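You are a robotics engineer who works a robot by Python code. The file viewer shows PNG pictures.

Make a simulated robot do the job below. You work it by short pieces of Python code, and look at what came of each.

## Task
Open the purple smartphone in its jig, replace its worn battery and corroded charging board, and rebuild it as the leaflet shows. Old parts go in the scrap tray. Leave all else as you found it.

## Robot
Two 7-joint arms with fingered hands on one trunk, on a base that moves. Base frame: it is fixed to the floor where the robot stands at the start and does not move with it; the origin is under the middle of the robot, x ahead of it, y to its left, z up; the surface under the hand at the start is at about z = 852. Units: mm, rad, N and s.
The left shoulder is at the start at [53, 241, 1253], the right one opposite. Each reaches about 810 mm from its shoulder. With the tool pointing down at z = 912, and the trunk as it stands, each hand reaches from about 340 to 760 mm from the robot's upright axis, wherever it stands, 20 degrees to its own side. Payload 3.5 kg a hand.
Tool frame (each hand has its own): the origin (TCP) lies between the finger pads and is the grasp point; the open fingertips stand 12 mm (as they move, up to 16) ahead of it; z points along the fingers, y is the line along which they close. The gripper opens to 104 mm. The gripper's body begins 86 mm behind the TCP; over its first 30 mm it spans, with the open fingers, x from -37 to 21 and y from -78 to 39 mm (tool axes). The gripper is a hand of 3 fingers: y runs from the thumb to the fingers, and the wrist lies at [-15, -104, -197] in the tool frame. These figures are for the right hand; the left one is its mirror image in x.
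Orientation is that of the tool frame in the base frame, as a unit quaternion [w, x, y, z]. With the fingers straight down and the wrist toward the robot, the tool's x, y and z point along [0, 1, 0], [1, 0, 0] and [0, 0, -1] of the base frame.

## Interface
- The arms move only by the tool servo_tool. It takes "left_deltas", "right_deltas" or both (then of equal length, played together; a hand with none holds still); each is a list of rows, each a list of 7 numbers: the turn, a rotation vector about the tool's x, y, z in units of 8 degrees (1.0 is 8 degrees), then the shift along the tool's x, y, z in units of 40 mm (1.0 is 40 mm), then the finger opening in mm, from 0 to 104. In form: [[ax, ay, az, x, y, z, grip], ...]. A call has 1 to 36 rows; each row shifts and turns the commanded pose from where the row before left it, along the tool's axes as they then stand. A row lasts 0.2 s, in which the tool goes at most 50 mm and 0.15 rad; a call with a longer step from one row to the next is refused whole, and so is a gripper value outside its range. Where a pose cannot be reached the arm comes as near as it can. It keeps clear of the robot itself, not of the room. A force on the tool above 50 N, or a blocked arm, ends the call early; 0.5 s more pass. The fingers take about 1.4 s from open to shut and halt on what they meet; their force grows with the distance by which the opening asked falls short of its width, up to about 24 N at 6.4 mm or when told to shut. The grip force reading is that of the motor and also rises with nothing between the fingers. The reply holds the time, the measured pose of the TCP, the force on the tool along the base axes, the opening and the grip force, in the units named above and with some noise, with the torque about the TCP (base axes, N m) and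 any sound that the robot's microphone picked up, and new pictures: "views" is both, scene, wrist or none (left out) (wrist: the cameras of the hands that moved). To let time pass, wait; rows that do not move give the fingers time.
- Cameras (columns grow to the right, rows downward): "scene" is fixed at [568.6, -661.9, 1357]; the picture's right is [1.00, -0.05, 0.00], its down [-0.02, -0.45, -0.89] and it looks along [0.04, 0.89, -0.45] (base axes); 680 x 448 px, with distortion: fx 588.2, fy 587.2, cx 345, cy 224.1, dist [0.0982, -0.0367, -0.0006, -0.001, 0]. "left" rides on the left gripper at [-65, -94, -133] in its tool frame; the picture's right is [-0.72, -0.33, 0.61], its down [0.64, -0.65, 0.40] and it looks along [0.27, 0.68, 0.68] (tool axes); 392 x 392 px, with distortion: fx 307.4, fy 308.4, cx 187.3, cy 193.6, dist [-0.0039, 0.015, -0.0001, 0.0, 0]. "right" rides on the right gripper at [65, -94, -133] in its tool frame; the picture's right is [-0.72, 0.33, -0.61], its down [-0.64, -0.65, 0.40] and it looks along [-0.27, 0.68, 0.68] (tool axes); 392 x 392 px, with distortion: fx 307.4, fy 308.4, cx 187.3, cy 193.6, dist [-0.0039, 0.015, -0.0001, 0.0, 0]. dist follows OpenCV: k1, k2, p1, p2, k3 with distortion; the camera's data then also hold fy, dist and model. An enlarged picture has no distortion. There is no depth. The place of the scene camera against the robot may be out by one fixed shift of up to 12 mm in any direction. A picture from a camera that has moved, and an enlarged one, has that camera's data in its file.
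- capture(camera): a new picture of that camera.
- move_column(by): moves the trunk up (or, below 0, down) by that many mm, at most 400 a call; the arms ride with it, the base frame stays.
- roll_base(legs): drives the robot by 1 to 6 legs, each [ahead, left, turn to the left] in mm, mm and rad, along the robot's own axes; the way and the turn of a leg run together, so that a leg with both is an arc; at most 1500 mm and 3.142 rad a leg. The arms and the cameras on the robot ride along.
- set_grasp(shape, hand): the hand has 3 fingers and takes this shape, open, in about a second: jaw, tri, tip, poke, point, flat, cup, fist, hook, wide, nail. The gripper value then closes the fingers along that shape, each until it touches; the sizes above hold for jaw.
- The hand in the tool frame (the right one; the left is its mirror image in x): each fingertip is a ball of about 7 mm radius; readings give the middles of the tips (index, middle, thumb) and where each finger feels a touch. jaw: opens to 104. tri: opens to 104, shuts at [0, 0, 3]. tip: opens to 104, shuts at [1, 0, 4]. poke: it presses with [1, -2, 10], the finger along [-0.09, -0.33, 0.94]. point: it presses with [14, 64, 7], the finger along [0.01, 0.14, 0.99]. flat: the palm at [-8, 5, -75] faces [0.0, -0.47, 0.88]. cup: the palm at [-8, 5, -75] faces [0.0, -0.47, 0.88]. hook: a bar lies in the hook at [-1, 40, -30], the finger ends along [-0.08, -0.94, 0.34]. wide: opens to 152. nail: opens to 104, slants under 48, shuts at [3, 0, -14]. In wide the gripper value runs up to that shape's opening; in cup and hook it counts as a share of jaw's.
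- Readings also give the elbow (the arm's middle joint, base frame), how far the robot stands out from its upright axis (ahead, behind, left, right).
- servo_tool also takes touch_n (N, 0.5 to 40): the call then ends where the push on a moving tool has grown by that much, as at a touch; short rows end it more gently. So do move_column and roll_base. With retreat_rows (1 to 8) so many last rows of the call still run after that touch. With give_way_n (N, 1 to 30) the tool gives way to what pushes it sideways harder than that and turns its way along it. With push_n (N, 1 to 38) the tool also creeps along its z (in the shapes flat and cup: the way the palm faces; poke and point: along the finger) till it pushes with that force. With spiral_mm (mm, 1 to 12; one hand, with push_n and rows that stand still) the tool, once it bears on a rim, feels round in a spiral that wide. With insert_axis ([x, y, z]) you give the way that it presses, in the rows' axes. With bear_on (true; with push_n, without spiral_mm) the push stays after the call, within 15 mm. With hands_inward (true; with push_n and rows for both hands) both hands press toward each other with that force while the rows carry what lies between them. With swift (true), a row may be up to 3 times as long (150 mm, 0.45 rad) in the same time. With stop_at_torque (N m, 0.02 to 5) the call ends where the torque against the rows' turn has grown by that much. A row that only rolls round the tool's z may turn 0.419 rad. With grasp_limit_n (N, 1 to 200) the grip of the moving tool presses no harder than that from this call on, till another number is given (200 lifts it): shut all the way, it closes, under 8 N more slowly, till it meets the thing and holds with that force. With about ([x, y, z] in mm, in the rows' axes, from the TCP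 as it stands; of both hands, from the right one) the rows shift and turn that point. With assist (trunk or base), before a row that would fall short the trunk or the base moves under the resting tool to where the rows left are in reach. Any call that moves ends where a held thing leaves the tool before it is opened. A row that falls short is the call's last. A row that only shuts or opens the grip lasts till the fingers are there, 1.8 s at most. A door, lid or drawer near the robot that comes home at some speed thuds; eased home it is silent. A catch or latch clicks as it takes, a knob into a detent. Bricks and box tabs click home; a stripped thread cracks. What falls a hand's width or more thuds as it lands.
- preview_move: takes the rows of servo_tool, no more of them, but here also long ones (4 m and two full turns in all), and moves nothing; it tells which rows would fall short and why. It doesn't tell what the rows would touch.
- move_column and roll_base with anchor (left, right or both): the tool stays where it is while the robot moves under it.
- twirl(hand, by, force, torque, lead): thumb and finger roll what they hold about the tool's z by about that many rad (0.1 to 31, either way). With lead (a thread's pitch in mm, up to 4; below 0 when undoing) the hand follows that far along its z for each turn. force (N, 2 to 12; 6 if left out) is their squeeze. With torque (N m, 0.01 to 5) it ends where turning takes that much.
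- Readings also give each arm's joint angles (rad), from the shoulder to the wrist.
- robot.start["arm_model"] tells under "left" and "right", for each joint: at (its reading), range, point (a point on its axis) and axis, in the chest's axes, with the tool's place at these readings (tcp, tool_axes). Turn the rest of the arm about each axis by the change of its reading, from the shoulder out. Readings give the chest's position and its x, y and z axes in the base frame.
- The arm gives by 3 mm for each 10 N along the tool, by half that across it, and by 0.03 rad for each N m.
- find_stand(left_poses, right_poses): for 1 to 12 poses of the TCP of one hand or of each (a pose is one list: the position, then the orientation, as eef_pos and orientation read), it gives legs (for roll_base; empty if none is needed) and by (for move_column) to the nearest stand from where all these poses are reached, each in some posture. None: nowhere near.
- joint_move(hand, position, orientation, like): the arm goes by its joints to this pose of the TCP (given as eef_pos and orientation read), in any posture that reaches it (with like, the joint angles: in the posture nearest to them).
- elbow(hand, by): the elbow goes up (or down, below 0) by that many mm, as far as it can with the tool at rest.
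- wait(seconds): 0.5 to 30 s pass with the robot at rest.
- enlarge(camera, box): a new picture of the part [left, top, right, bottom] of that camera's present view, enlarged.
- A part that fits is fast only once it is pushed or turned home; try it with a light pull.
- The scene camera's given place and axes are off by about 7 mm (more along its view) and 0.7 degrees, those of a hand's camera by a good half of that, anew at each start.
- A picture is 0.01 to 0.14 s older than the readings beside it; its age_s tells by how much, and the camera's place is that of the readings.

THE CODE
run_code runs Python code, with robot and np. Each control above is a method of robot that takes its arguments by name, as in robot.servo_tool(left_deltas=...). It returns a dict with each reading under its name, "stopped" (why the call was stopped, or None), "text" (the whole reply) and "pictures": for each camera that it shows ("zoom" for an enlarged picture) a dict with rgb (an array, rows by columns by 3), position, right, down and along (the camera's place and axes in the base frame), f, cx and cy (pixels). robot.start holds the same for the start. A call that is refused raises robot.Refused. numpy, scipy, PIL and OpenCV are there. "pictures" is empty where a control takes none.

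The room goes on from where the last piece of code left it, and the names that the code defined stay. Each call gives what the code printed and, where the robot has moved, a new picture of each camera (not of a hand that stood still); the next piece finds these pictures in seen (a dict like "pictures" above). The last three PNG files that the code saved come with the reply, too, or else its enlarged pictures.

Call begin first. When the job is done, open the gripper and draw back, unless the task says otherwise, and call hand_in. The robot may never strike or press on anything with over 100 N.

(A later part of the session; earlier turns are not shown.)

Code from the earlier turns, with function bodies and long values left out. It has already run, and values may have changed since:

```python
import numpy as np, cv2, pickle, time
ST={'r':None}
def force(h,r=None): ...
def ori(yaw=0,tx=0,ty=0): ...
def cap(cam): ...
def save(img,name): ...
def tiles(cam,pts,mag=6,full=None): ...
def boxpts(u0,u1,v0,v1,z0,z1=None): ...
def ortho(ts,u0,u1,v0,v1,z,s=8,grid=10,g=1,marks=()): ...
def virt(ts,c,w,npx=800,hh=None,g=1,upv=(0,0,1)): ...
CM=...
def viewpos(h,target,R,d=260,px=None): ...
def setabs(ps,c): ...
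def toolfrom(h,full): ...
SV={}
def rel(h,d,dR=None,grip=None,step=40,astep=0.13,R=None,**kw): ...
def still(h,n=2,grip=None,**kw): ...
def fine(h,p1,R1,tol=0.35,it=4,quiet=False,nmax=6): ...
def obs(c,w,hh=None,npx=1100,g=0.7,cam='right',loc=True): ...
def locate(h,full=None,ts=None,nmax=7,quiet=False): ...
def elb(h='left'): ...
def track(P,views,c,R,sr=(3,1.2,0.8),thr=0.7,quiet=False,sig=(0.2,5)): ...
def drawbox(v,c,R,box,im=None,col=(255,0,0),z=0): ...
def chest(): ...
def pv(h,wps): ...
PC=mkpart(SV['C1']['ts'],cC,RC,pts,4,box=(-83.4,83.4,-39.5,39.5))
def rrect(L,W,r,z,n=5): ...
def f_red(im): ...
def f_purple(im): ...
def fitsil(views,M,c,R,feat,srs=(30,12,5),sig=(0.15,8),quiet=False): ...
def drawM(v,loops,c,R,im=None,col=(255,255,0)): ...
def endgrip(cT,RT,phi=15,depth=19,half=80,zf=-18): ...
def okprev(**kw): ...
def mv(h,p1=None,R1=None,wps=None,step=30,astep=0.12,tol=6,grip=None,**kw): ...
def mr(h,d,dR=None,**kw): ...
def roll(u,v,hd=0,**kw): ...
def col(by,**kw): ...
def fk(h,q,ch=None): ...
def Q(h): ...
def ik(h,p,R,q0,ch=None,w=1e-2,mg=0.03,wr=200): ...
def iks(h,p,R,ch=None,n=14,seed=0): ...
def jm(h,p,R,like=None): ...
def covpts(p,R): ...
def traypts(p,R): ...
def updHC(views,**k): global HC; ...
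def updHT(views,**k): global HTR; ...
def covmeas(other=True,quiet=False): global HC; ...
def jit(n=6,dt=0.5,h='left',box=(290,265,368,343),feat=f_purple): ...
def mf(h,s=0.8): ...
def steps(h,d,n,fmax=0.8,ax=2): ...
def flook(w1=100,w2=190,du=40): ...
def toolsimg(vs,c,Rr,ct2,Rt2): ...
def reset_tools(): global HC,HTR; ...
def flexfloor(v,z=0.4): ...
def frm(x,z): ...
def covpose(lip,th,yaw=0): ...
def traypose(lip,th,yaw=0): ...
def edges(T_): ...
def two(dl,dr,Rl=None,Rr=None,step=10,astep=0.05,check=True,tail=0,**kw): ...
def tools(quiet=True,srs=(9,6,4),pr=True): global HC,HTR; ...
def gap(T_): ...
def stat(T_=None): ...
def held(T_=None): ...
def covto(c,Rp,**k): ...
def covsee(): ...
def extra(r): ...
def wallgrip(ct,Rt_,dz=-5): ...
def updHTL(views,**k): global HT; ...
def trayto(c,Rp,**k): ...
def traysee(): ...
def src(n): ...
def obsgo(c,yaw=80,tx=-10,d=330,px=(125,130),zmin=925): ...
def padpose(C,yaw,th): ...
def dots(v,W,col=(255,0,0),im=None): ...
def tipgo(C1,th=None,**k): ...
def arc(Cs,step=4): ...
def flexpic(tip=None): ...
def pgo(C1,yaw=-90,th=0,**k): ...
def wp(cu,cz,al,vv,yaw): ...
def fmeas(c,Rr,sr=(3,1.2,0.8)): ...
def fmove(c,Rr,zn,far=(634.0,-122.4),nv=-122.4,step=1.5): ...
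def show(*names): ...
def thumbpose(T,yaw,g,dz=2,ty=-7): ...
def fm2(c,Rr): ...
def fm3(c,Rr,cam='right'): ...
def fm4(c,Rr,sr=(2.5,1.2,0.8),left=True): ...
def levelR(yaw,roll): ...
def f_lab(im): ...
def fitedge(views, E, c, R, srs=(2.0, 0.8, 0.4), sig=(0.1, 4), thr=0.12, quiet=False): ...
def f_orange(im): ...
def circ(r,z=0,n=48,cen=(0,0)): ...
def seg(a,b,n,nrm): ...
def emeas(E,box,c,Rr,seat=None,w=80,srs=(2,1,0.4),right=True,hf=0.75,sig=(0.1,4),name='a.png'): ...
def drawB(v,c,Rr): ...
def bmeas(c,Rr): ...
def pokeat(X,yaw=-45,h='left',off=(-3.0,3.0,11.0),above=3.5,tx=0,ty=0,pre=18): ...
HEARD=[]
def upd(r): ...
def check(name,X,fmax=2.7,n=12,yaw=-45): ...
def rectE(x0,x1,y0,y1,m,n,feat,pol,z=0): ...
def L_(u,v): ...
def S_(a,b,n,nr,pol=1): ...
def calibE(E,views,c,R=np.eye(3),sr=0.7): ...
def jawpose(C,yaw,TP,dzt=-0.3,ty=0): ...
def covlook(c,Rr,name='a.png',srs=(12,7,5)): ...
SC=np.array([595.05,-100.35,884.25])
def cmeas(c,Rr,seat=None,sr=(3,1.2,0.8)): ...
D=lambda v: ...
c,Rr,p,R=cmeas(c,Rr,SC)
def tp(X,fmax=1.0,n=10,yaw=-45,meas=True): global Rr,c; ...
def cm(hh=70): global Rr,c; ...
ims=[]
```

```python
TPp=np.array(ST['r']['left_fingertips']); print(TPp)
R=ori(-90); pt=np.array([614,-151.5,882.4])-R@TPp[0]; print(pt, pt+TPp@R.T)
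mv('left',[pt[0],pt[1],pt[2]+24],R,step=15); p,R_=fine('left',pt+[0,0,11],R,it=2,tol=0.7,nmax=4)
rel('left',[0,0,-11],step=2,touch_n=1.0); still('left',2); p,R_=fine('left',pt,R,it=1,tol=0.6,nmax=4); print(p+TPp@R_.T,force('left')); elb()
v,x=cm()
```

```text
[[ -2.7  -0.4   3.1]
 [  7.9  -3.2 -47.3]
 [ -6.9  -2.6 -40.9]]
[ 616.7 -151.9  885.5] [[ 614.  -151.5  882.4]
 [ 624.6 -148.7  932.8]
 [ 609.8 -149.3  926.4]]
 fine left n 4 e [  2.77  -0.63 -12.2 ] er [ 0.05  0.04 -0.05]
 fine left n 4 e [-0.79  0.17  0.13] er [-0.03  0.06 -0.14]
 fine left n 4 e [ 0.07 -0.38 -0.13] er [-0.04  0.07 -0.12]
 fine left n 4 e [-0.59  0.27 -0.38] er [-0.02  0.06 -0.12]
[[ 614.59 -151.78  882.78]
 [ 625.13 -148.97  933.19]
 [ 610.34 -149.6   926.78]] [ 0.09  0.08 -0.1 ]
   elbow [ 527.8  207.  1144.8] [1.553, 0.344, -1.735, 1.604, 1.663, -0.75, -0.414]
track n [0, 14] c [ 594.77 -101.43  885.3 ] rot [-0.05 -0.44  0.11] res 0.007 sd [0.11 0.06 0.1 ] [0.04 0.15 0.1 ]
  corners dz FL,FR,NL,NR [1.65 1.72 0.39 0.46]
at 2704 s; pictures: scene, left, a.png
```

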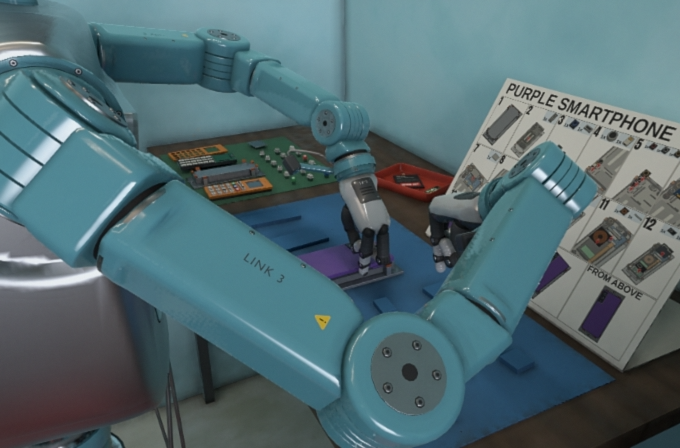

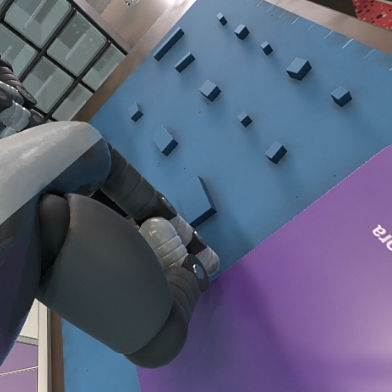

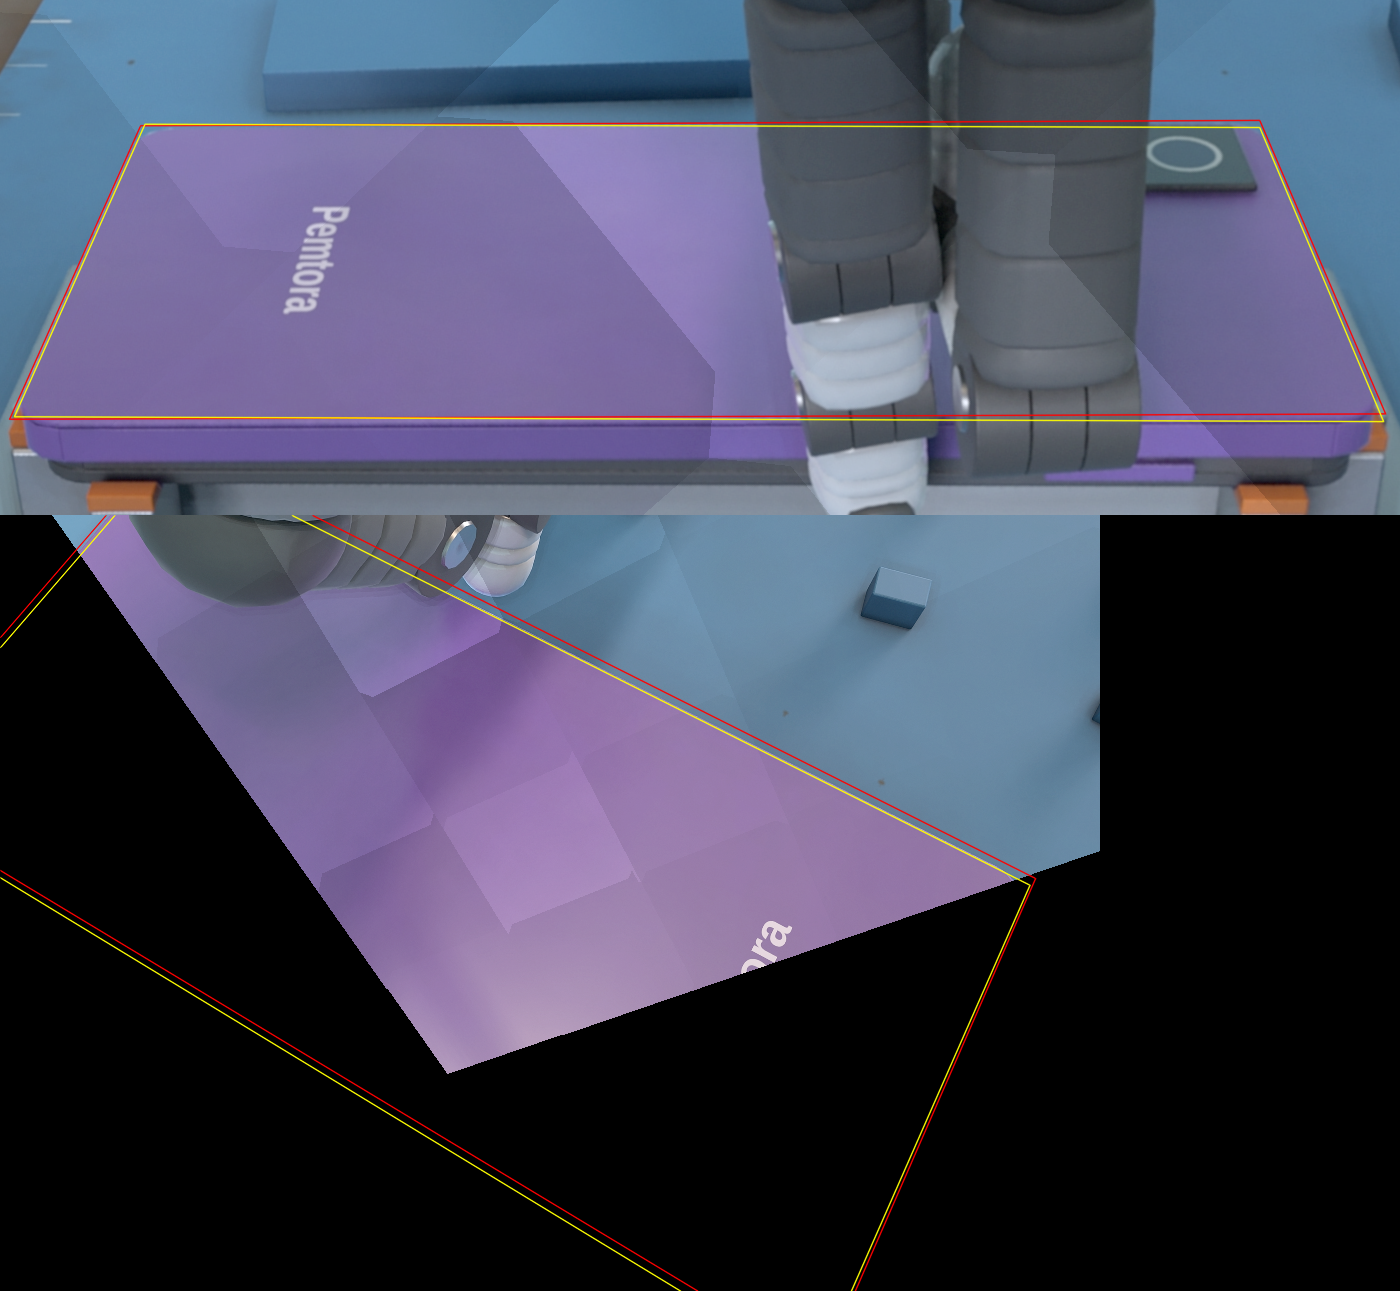

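```python
def dshift(v0,v1):
    out=[]
    for (x0,y0,x1,y1) in [(270,195,360,325),(1150,130,1265,200),(60,408,200,450),(1250,405,1372,448),(70,462,180,510),(1225,464,1330,510)]:
        a=cv2.cvtColor(v0['rgb'],cv2.COLOR_RGB2GRAY).astype(np.float32)[y0:y1,x0:x1]; b=cv2.cvtColor(v1['rgb'],cv2.COLOR_RGB2GRAY).astype(np.float32)[max(0,y0-12):y1+12,x0-12:x1+12]
        res=cv2.matchTemplate(b,a,cv2.TM_CCOEFF_NORMED); _,mx,_,(x,y)=cv2.minMaxLoc(res); out.append((x-12,y-12,round(mx,2)))
    return out
v0=v; nh=len(HEARD)
rel('left',[0,2.0,-0.7],step=1.1); still('left',2)
for i in range(9):
    rel('left',[0,1.05,0]); r=still('left',3); f=force('left'); print(i,f,r.get('left_touch'))
    if len(HEARD)>nh or f[1]<-2.8: break
v,x=cm(); print(dshift(v0,v))
```

```text
0 [-0.23  0.31  0.01] None
1 [ 0.03 -0.2   0.03] None
2 [-0.07 -0.23  0.16] None
3 [-0.44 -0.67  0.59] [[-1.7, -4.8, 2.4], None, None]
4 [-0.19 -2.    0.37] [[-2.8, -5.4, 3.1], None, None]
  !! 2712.7 heard: pop
5 [-0.23 -1.86  0.11] [[-2.5, -3.9, 2.9], None, None]
track n [2, 14] c [ 594.32 -100.32  884.89] rot [-0.48 -0.53 -0.44] res 0.042 sd [0.11 0.03 0.03] [0.02 0.03 0.03]
  corners dz FL,FR,NL,NR [ 1.08  1.73 -0.45  0.19]
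[(-1, -3, 0.93), (-2, 2, 0.99), (-3, -6, 0.95), (-3, -3, 0.97), (0, 0, 0.99), (0, 0, 1.0)]
at 2713 s; pictures: scene, left, a.png
```

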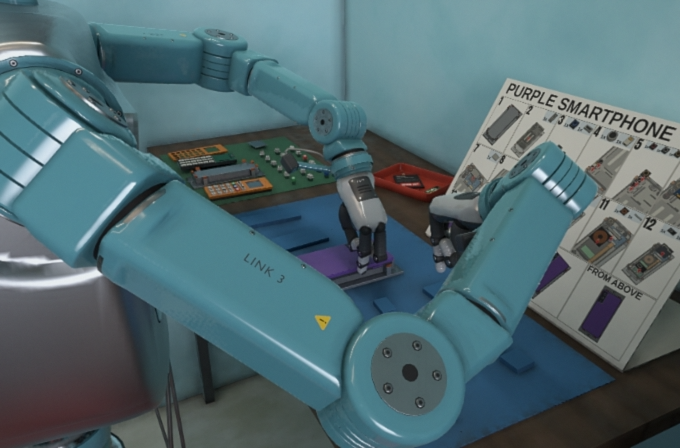

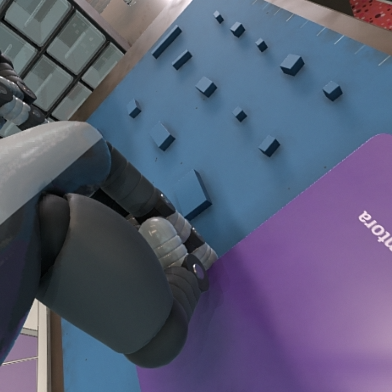

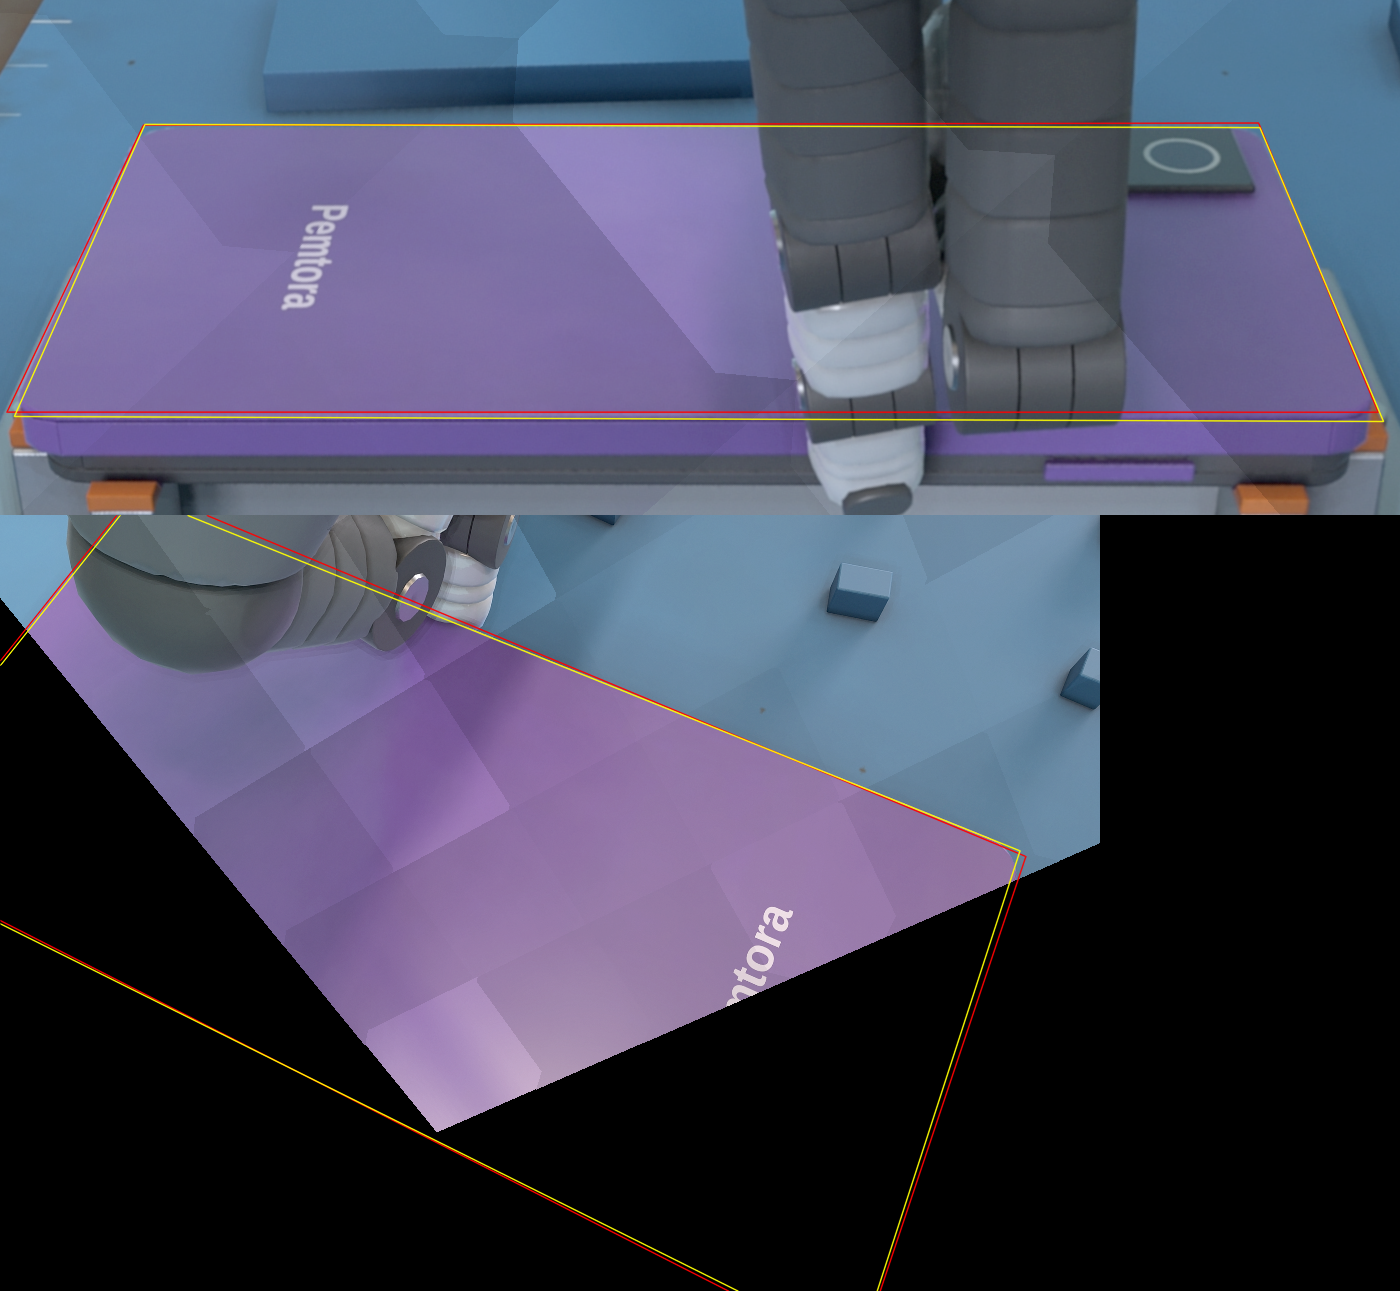

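```python
rel('left',[0,-5,0],step=1.5); rel('left',[0,0,35],step=6); still('left',2)
show('goto'); show('viewpos')
R=ori(-45,20,-8)
for px in [(275,120),(250,130)]:
    for RR in (ori(-45,20,-8),ori(-45,30,-15),ori(-45,35,-20),ori(-20,35,-20)):
        p=viewpos('left',[595,-100,884],RR,250,px); print(px,p,'cam',p+RR@CM['left'][0])
for k in ['P1','P9','P10','E4']: print(k,toolfrom('left',SV[k]['full'])[0], np.round(toolfrom('left',SV[k]['full'])[1],2).tolist())
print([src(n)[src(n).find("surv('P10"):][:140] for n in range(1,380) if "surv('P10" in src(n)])
```

```text
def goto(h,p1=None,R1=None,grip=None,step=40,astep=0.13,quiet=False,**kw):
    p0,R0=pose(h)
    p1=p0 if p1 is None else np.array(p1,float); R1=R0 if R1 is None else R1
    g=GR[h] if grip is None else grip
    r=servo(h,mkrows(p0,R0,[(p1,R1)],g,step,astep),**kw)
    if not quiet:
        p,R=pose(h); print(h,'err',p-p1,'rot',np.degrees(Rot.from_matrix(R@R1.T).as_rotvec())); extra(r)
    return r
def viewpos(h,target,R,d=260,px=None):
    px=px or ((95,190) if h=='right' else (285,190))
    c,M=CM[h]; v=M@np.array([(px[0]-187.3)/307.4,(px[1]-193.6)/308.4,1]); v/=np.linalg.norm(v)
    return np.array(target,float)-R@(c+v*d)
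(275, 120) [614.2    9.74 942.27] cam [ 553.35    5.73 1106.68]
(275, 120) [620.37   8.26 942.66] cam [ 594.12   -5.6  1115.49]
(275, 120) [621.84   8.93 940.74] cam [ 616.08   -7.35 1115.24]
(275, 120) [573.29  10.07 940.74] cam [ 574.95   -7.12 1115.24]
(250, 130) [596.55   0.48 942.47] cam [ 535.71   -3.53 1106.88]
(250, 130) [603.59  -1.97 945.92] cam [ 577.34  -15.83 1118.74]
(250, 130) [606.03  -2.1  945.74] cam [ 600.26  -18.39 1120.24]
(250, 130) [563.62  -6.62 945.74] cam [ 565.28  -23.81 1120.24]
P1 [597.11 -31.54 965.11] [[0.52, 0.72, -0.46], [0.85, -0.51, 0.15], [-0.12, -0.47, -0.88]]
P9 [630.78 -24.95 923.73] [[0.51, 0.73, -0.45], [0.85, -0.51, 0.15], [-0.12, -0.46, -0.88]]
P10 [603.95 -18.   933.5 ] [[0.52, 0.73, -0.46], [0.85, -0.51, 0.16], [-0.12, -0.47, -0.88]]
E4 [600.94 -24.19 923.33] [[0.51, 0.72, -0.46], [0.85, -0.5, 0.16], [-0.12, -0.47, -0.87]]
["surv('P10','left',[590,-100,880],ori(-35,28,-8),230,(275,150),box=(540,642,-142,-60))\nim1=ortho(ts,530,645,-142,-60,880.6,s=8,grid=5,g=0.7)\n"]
at 2717 s; pictures: scene, left
```

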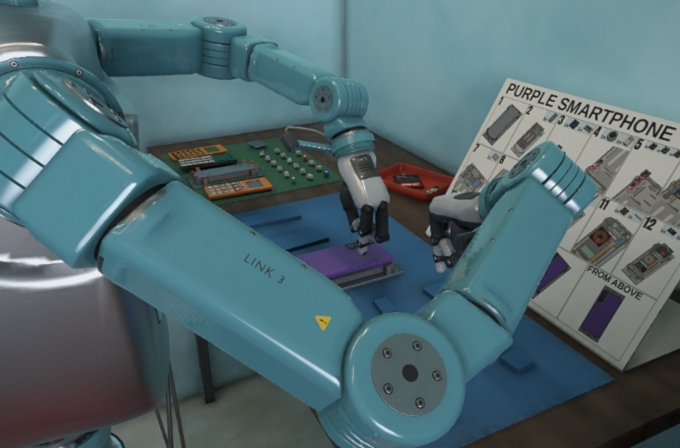

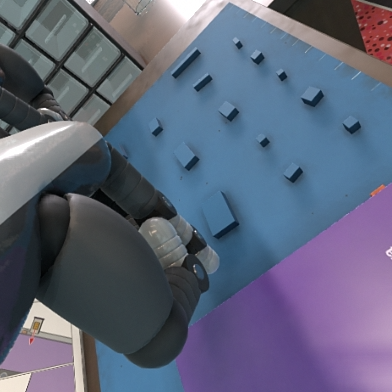

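```python
p1,R1=toolfrom('left',SV['P1']['full']); mv('left',p1,R1,step=20); fine('left',p1,R1,it=2,tol=0.8,quiet=True); upd(robot.wait(seconds=0.5)); elb()
full=cap('left'); ts=tiles('left',boxpts(503,687,-147,-54,872,885),6,full); locate('left',full); setabs(ts,full); SV['Z1']=dict(full=full,ts=ts); print(full['position'])
def cmp4(k0,k1,z0,z1,s=20,w=17):
    rows=[]
    for (u,v) in [(669,-69),(669,-132),(520,-69),(520,-132)]:
        a=ortho(SV[k0]['ts'],u-w,u+w,v-w,v+w,z0,s=s,grid=5,g=0.7); b=ortho(SV[k1]['ts'],u-w,u+w,v-w,v+w,z1,s=s,grid=5,g=0.7); rows.append((a,b))
    save(np.vstack([np.hstack([rows[0][0],rows[1][0]]),np.hstack([rows[2][0],rows[3][0]])]),'a.png'); save(np.vstack([np.hstack([rows[0][1],rows[1][1]]),np.hstack([rows[2][1],rows[3][1]])]),'b.png')
cmp4('P1','Z1',879.4,883.8)
```

```text
elbow [ 511.78  251.89 1247.1 ] [1.93, 0.515, -1.876, 1.829, 1.698, -1.138, 0.737]
locate left n 7 d [ 0.91 -0.18 -0.2 ] rot [-0.17  0.   -0.03] res 0.11 [np.int64(30), np.int64(34), np.int64(43), np.int64(4), np.int64(5), np.int64(14), np.int64(19)]
[ 561.23  -60.28 1128.93]
at 2720 s; pictures: scene, left, a.png, b.png
```

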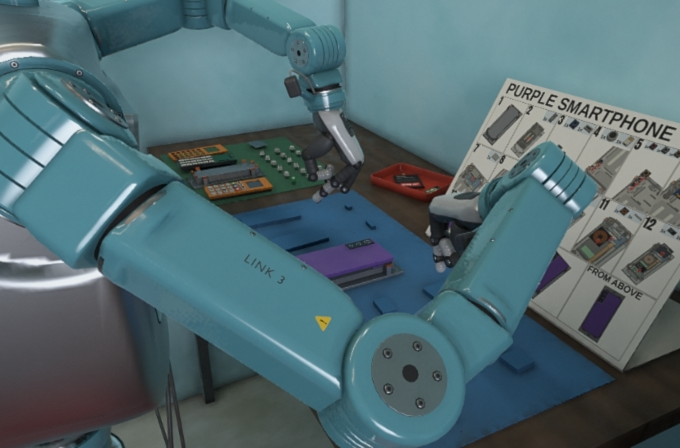

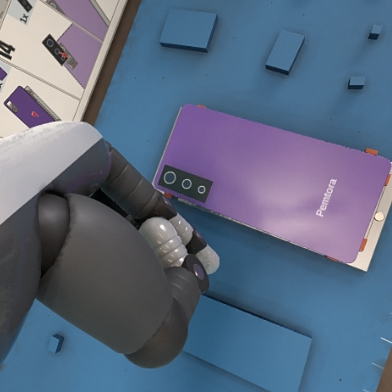

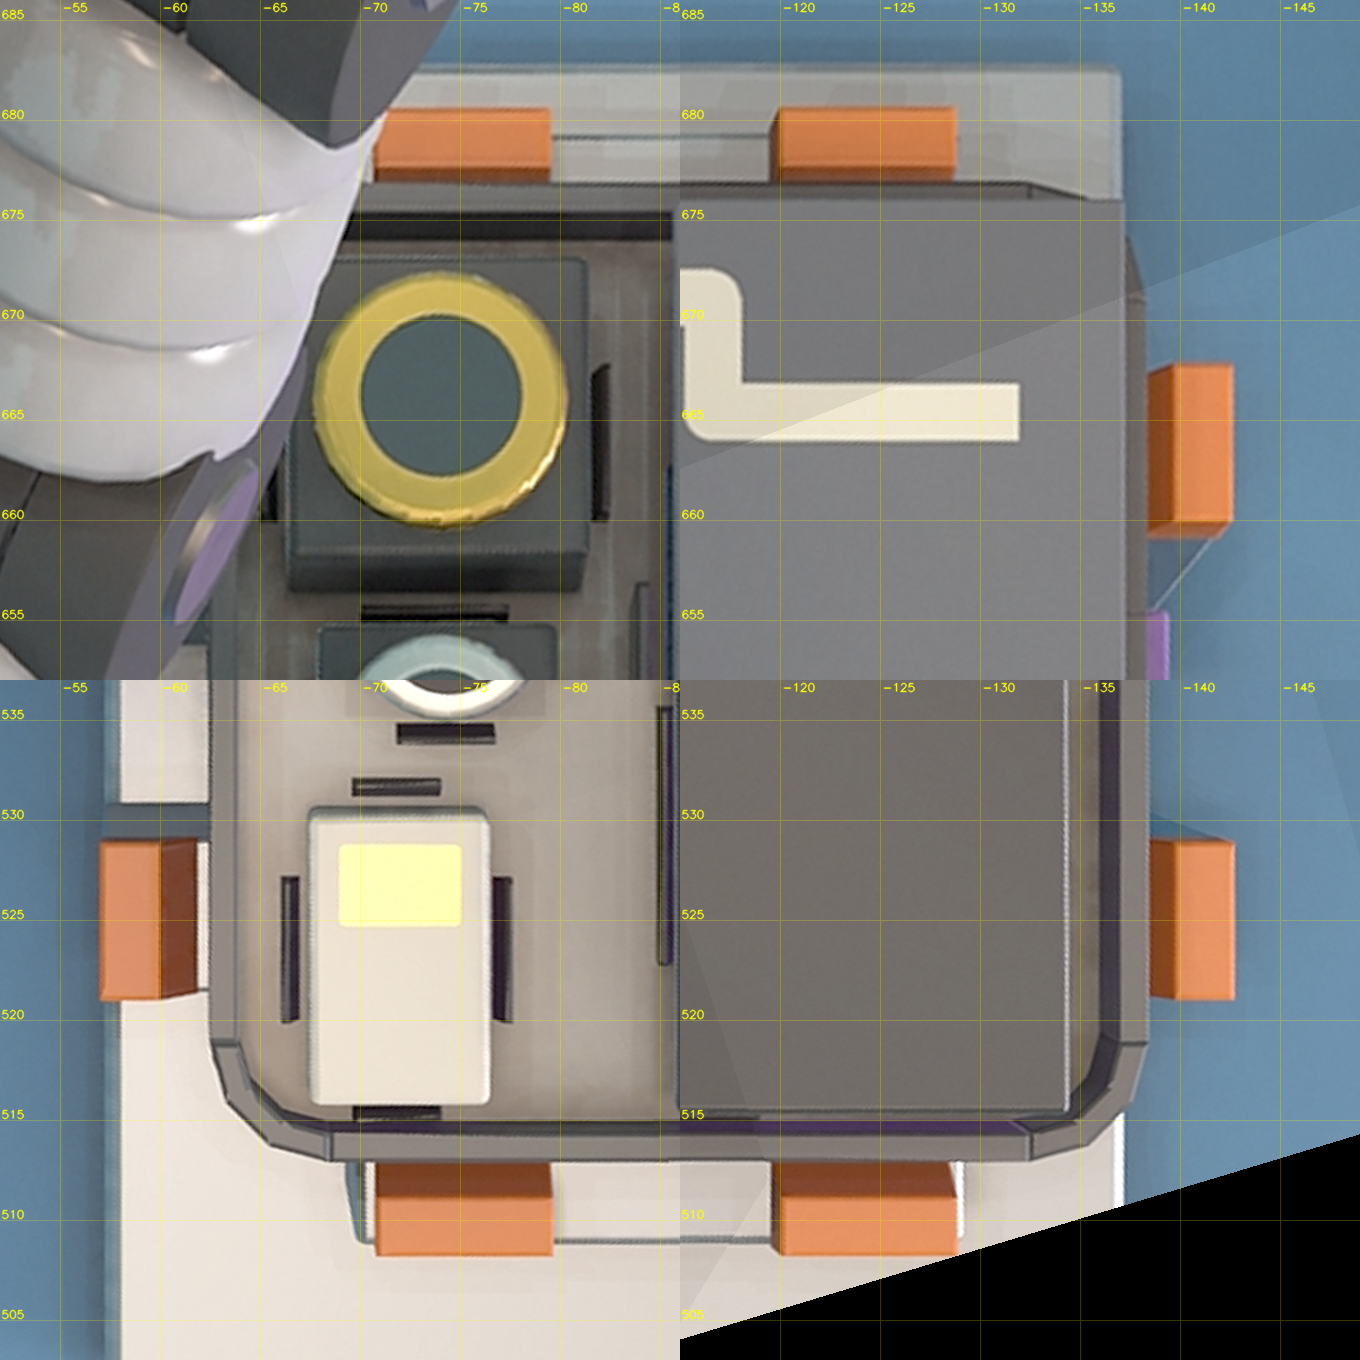

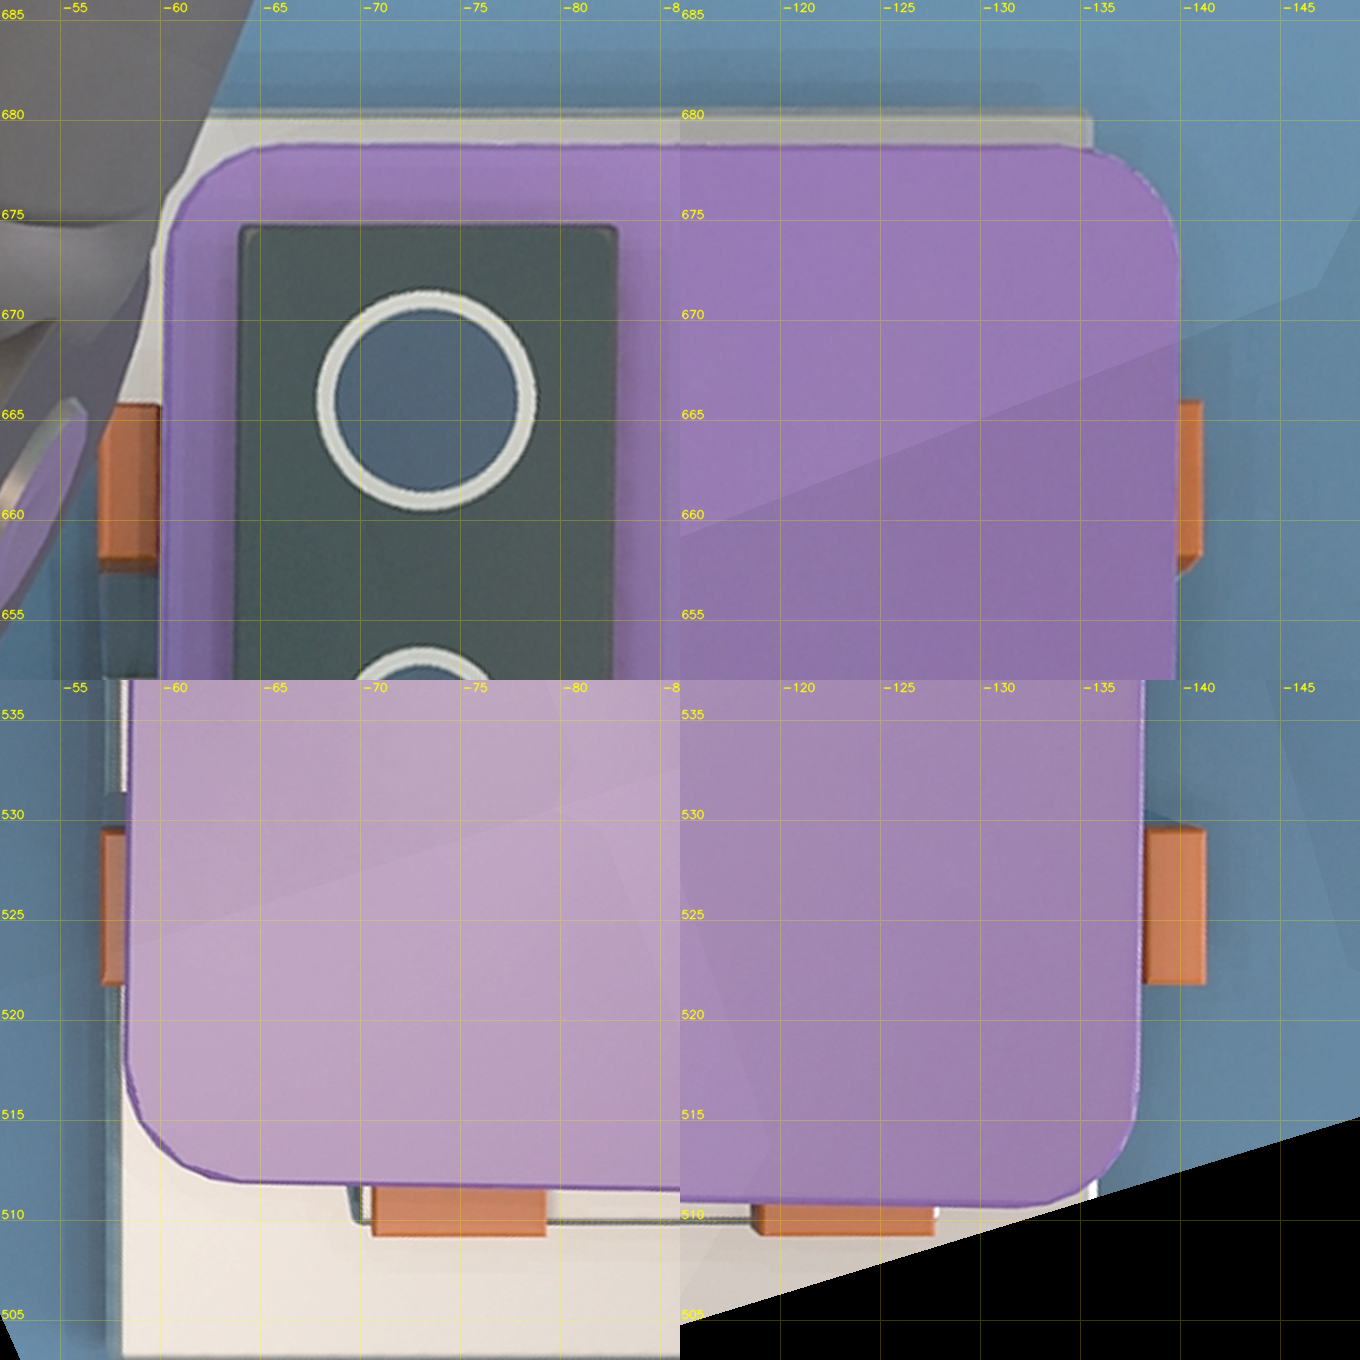

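```python
def cmz(ts=None,name='a.png',sr=(4,1.5,0.8)):
    global c,Rr
    v=obs(SC,190,70,npx=1400)
    if ts is None:
        full=cap('left'); ts=tiles('left',boxpts(503,687,-147,-54,872,885),6,full); locate('left',full,quiet=True); setabs(ts,full)
    c,Rr,n=track(PC,[ts,v['ts']],c,Rr,sr=sr,thr=0.55,sig=(0.03,3))
    print('  corners dz FL,FR,NL,NR',np.round([(c+Rr@[a,b,0])[2]-SC[2] for a,b in [(83,39),(83,-39),(-83,39),(-83,-39)]],2))
    save(drawbox(v,SC,np.eye(3),PC['box'],drawbox(v,c,Rr,PC['box']),(255,255,0)),name); return v,ts
v1=v; v,ts=cmz(SV['Z1']['ts']); print(dshift(v1,v)); print(HEARD[-3:])
```

```text
track n [21, 18] c [595.14 -98.59 884.47] rot [-1.28 -0.05 -0.78] res 0.154 sd [0.1  0.03 0.01] [0.02 0.01 0.03]
  corners dz FL,FR,NL,NR [-0.56  1.18 -0.74  1.  ]
[(4, -7, 0.87), (5, 4, 0.95), (12, -12, 0.63), (-1, 0, 0.93), (0, 0, 0.99), (1, 0, 0.94)]
[(2661.5, 'heard: pop'), (2691.9, 'heard: snap'), (2712.7, 'heard: pop')]
at 2720 s; pictures: a.png
```

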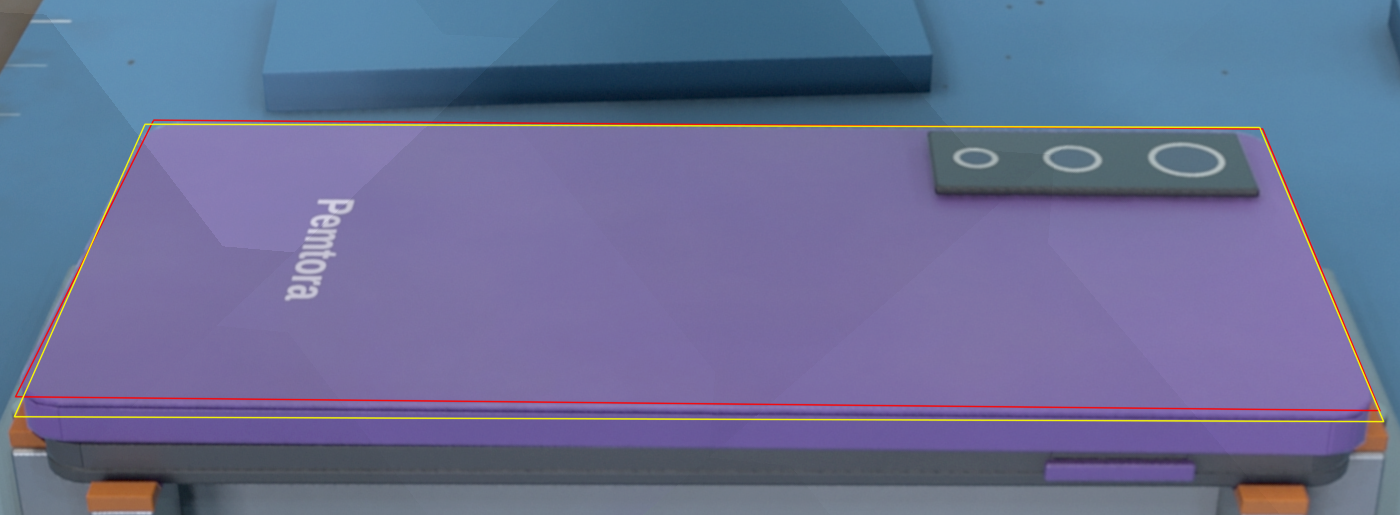

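```python
R=ori(-45); pt=np.array([572,-47.5,881.6])-R@TPp[0]; print(pt+TPp@R.T)
mv('left',[pt[0],pt[1],pt[2]+30],R,step=15); p,R_=fine('left',pt+[0,0,12],R,it=2,tol=0.7,nmax=4,quiet=True)
rel('left',[0,0,-12],step=2,touch_n=1.0); still('left',2); p,R_=fine('left',pt,R,it=1,tol=0.6,nmax=4); print(p+TPp@R_.T,force('left'))
v1=obs(SC,190,70,npx=1400); print(dshift(v,v1)); nh=len(HEARD)
for i in range(10):
    rel('left',[0.1,-1.05,0]); r=still('left',3); f=force('left'); print(i,f,r.get('left_touch'))
    if len(HEARD)>nh or f[1]>0.7: break
v,x=cm(); print(dshift(v1,v))
```

```text
[[572.   -47.5  881.6 ]
 [577.52 -38.02 932.  ]
 [567.47 -48.91 925.6 ]]
 fine left n 4 e [-1.08  0.9  -0.01] er [-0.22 -0.09  0.2 ]
 fine left n 4 e [ 0.44 -0.3   0.  ] er [ 0.14  0.01 -0.19]
[[571.57 -47.22 881.6 ]
 [577.05 -37.6  931.98]
 [567.05 -48.54 925.6 ]] [-0.67 -0.03  0.1 ]
[(0, 0, 0.96), (0, 0, 0.99), (4, 0, 0.94), (0, 0, 0.99), (0, 0, 1.0), (0, 0, 1.0)]
0 [ 0.11 -0.18  0.38] None
1 [ 0.08 -0.1  -0.12] None
2 [ 0.2  -0.3   0.11] None
3 [-0.02 -0.09  0.13] None
4 [ 0.14  0.14 -0.37] None
5 [-0.   -0.1   0.15] None
6 [-0.29  0.3   0.11] None
7 [0.83 1.62 0.35] [[-5.5, 6.2, 3.2], None, None]
track n [9, 18] c [ 594.78 -100.48  884.73] rot [-1.32 -0.37 -0.69] res 0.043 sd [0.1  0.03 0.03] [0.01 0.02 0.03]
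  corners dz FL,FR,NL,NR [ 0.13  1.92 -0.96  0.83]
[(-1, 7, 0.96), (-1, 1, 0.99), (-12, 11, 0.87), (5, 2, 0.98), (0, 0, 0.99), (0, 0, 0.97)]
at 2735 s; pictures: scene, left, a.png
```

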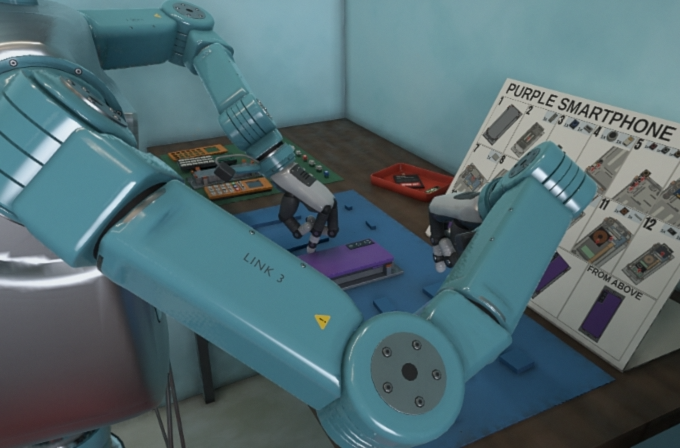

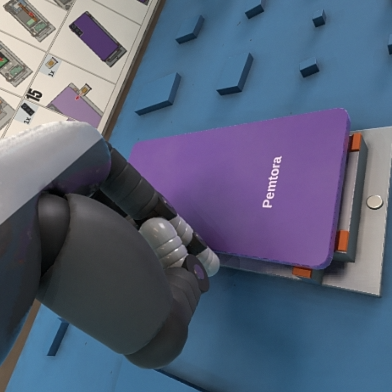

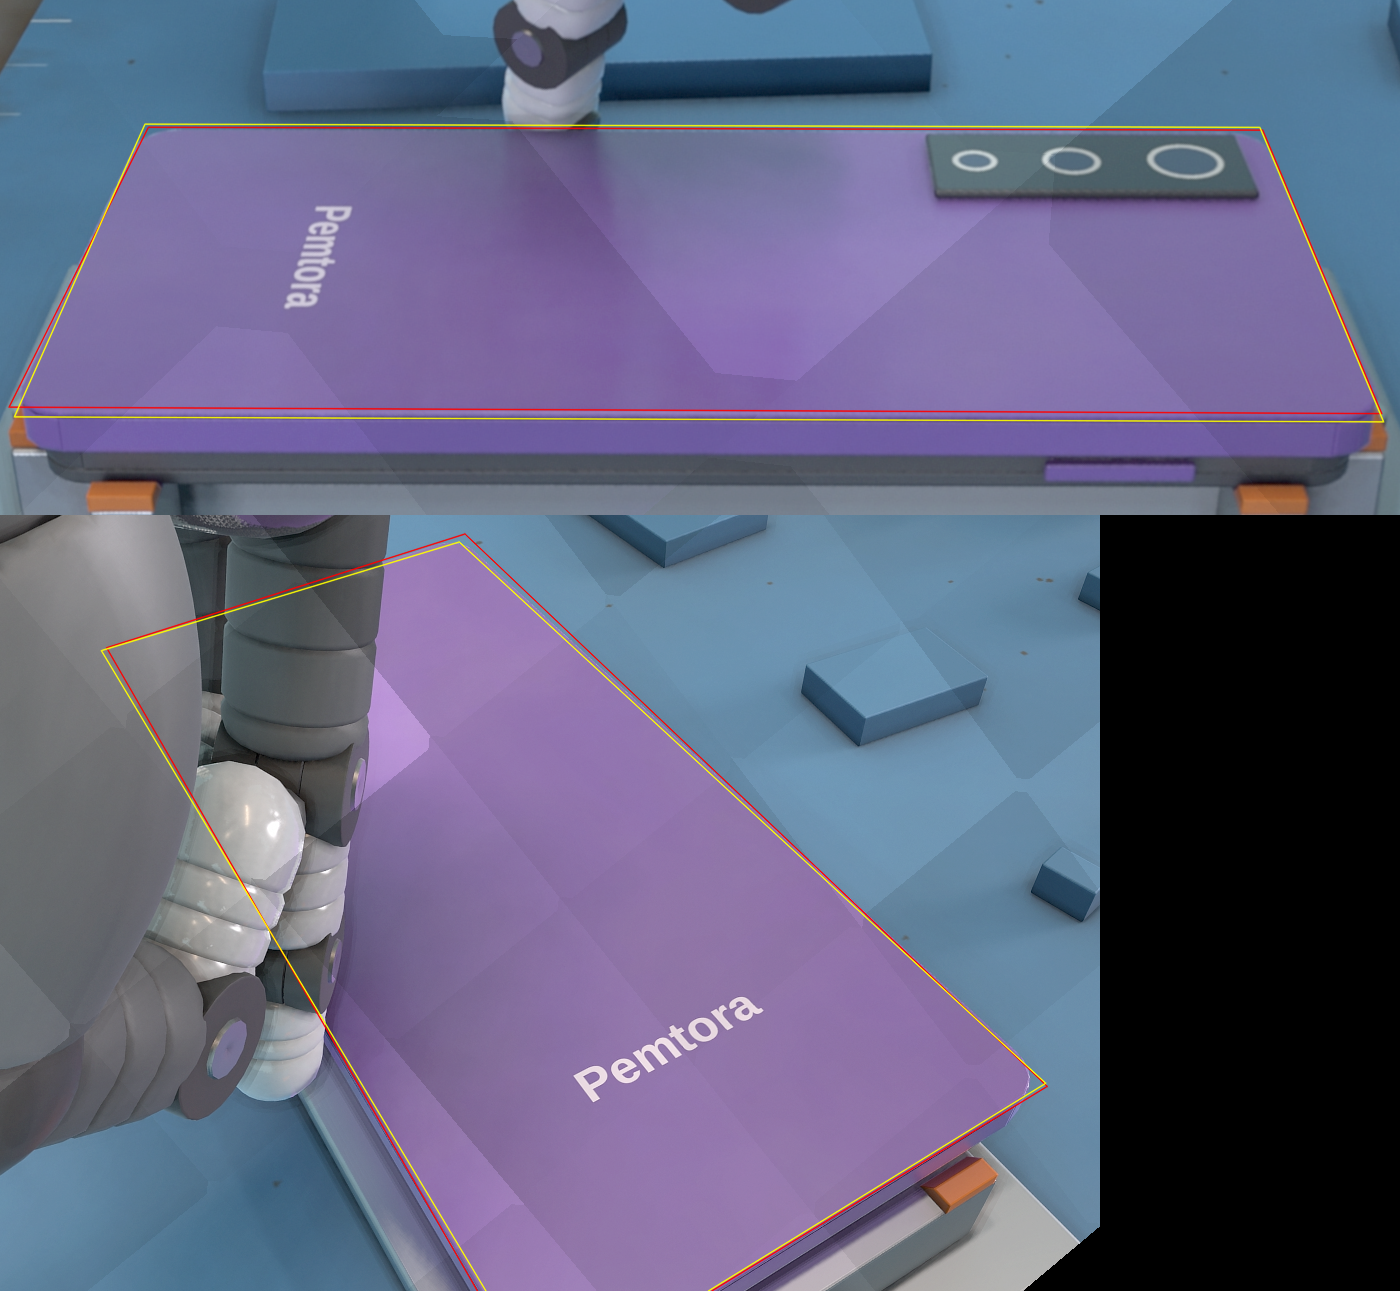

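```python
rel('left',[0,1.2,0]); still('left',2); print(force('left')); rel('left',[0,4,0],step=1.5); rel('left',[0,0,35],step=6); still('left',2)
def topv(name):
    p1,R1=toolfrom('left',SV['P1']['full']); p1=p1+[0,-8,0]; mv('left',p1,R1,step=20); upd(robot.wait(seconds=0.5))
    full=cap('left'); ts=tiles('left',boxpts(503,687,-147,-54,872,885),6,full); locate('left',full,quiet=True); setabs(ts,full); SV[name]=dict(full=full,ts=ts); print(full['position']); return ts
ts=topv('Z2'); v2,ts=cmz(ts,name='c.png'); print(dshift(v,v2)); cmp4('Z1','Z2',883.8,883.8)
```

```text
[-0.58  2.19  0.66]
[ 561.14  -69.03 1127.69]
track n [20, 18] c [595.27 -99.9  884.45] rot [-1.17 -0.03 -0.13] res 0.188 sd [0.1  0.03 0.01] [0.02 0.01 0.03]
  corners dz FL,FR,NL,NR [-0.55  1.03 -0.63  0.96]
[(0, -1, 0.98), (0, 0, 0.99), (0, 0, 0.94), (0, 1, 0.99), (0, 0, 1.0), (0, 0, 1.0)]
at 2741 s; pictures: scene, left, c.png, a.png, b.png
```

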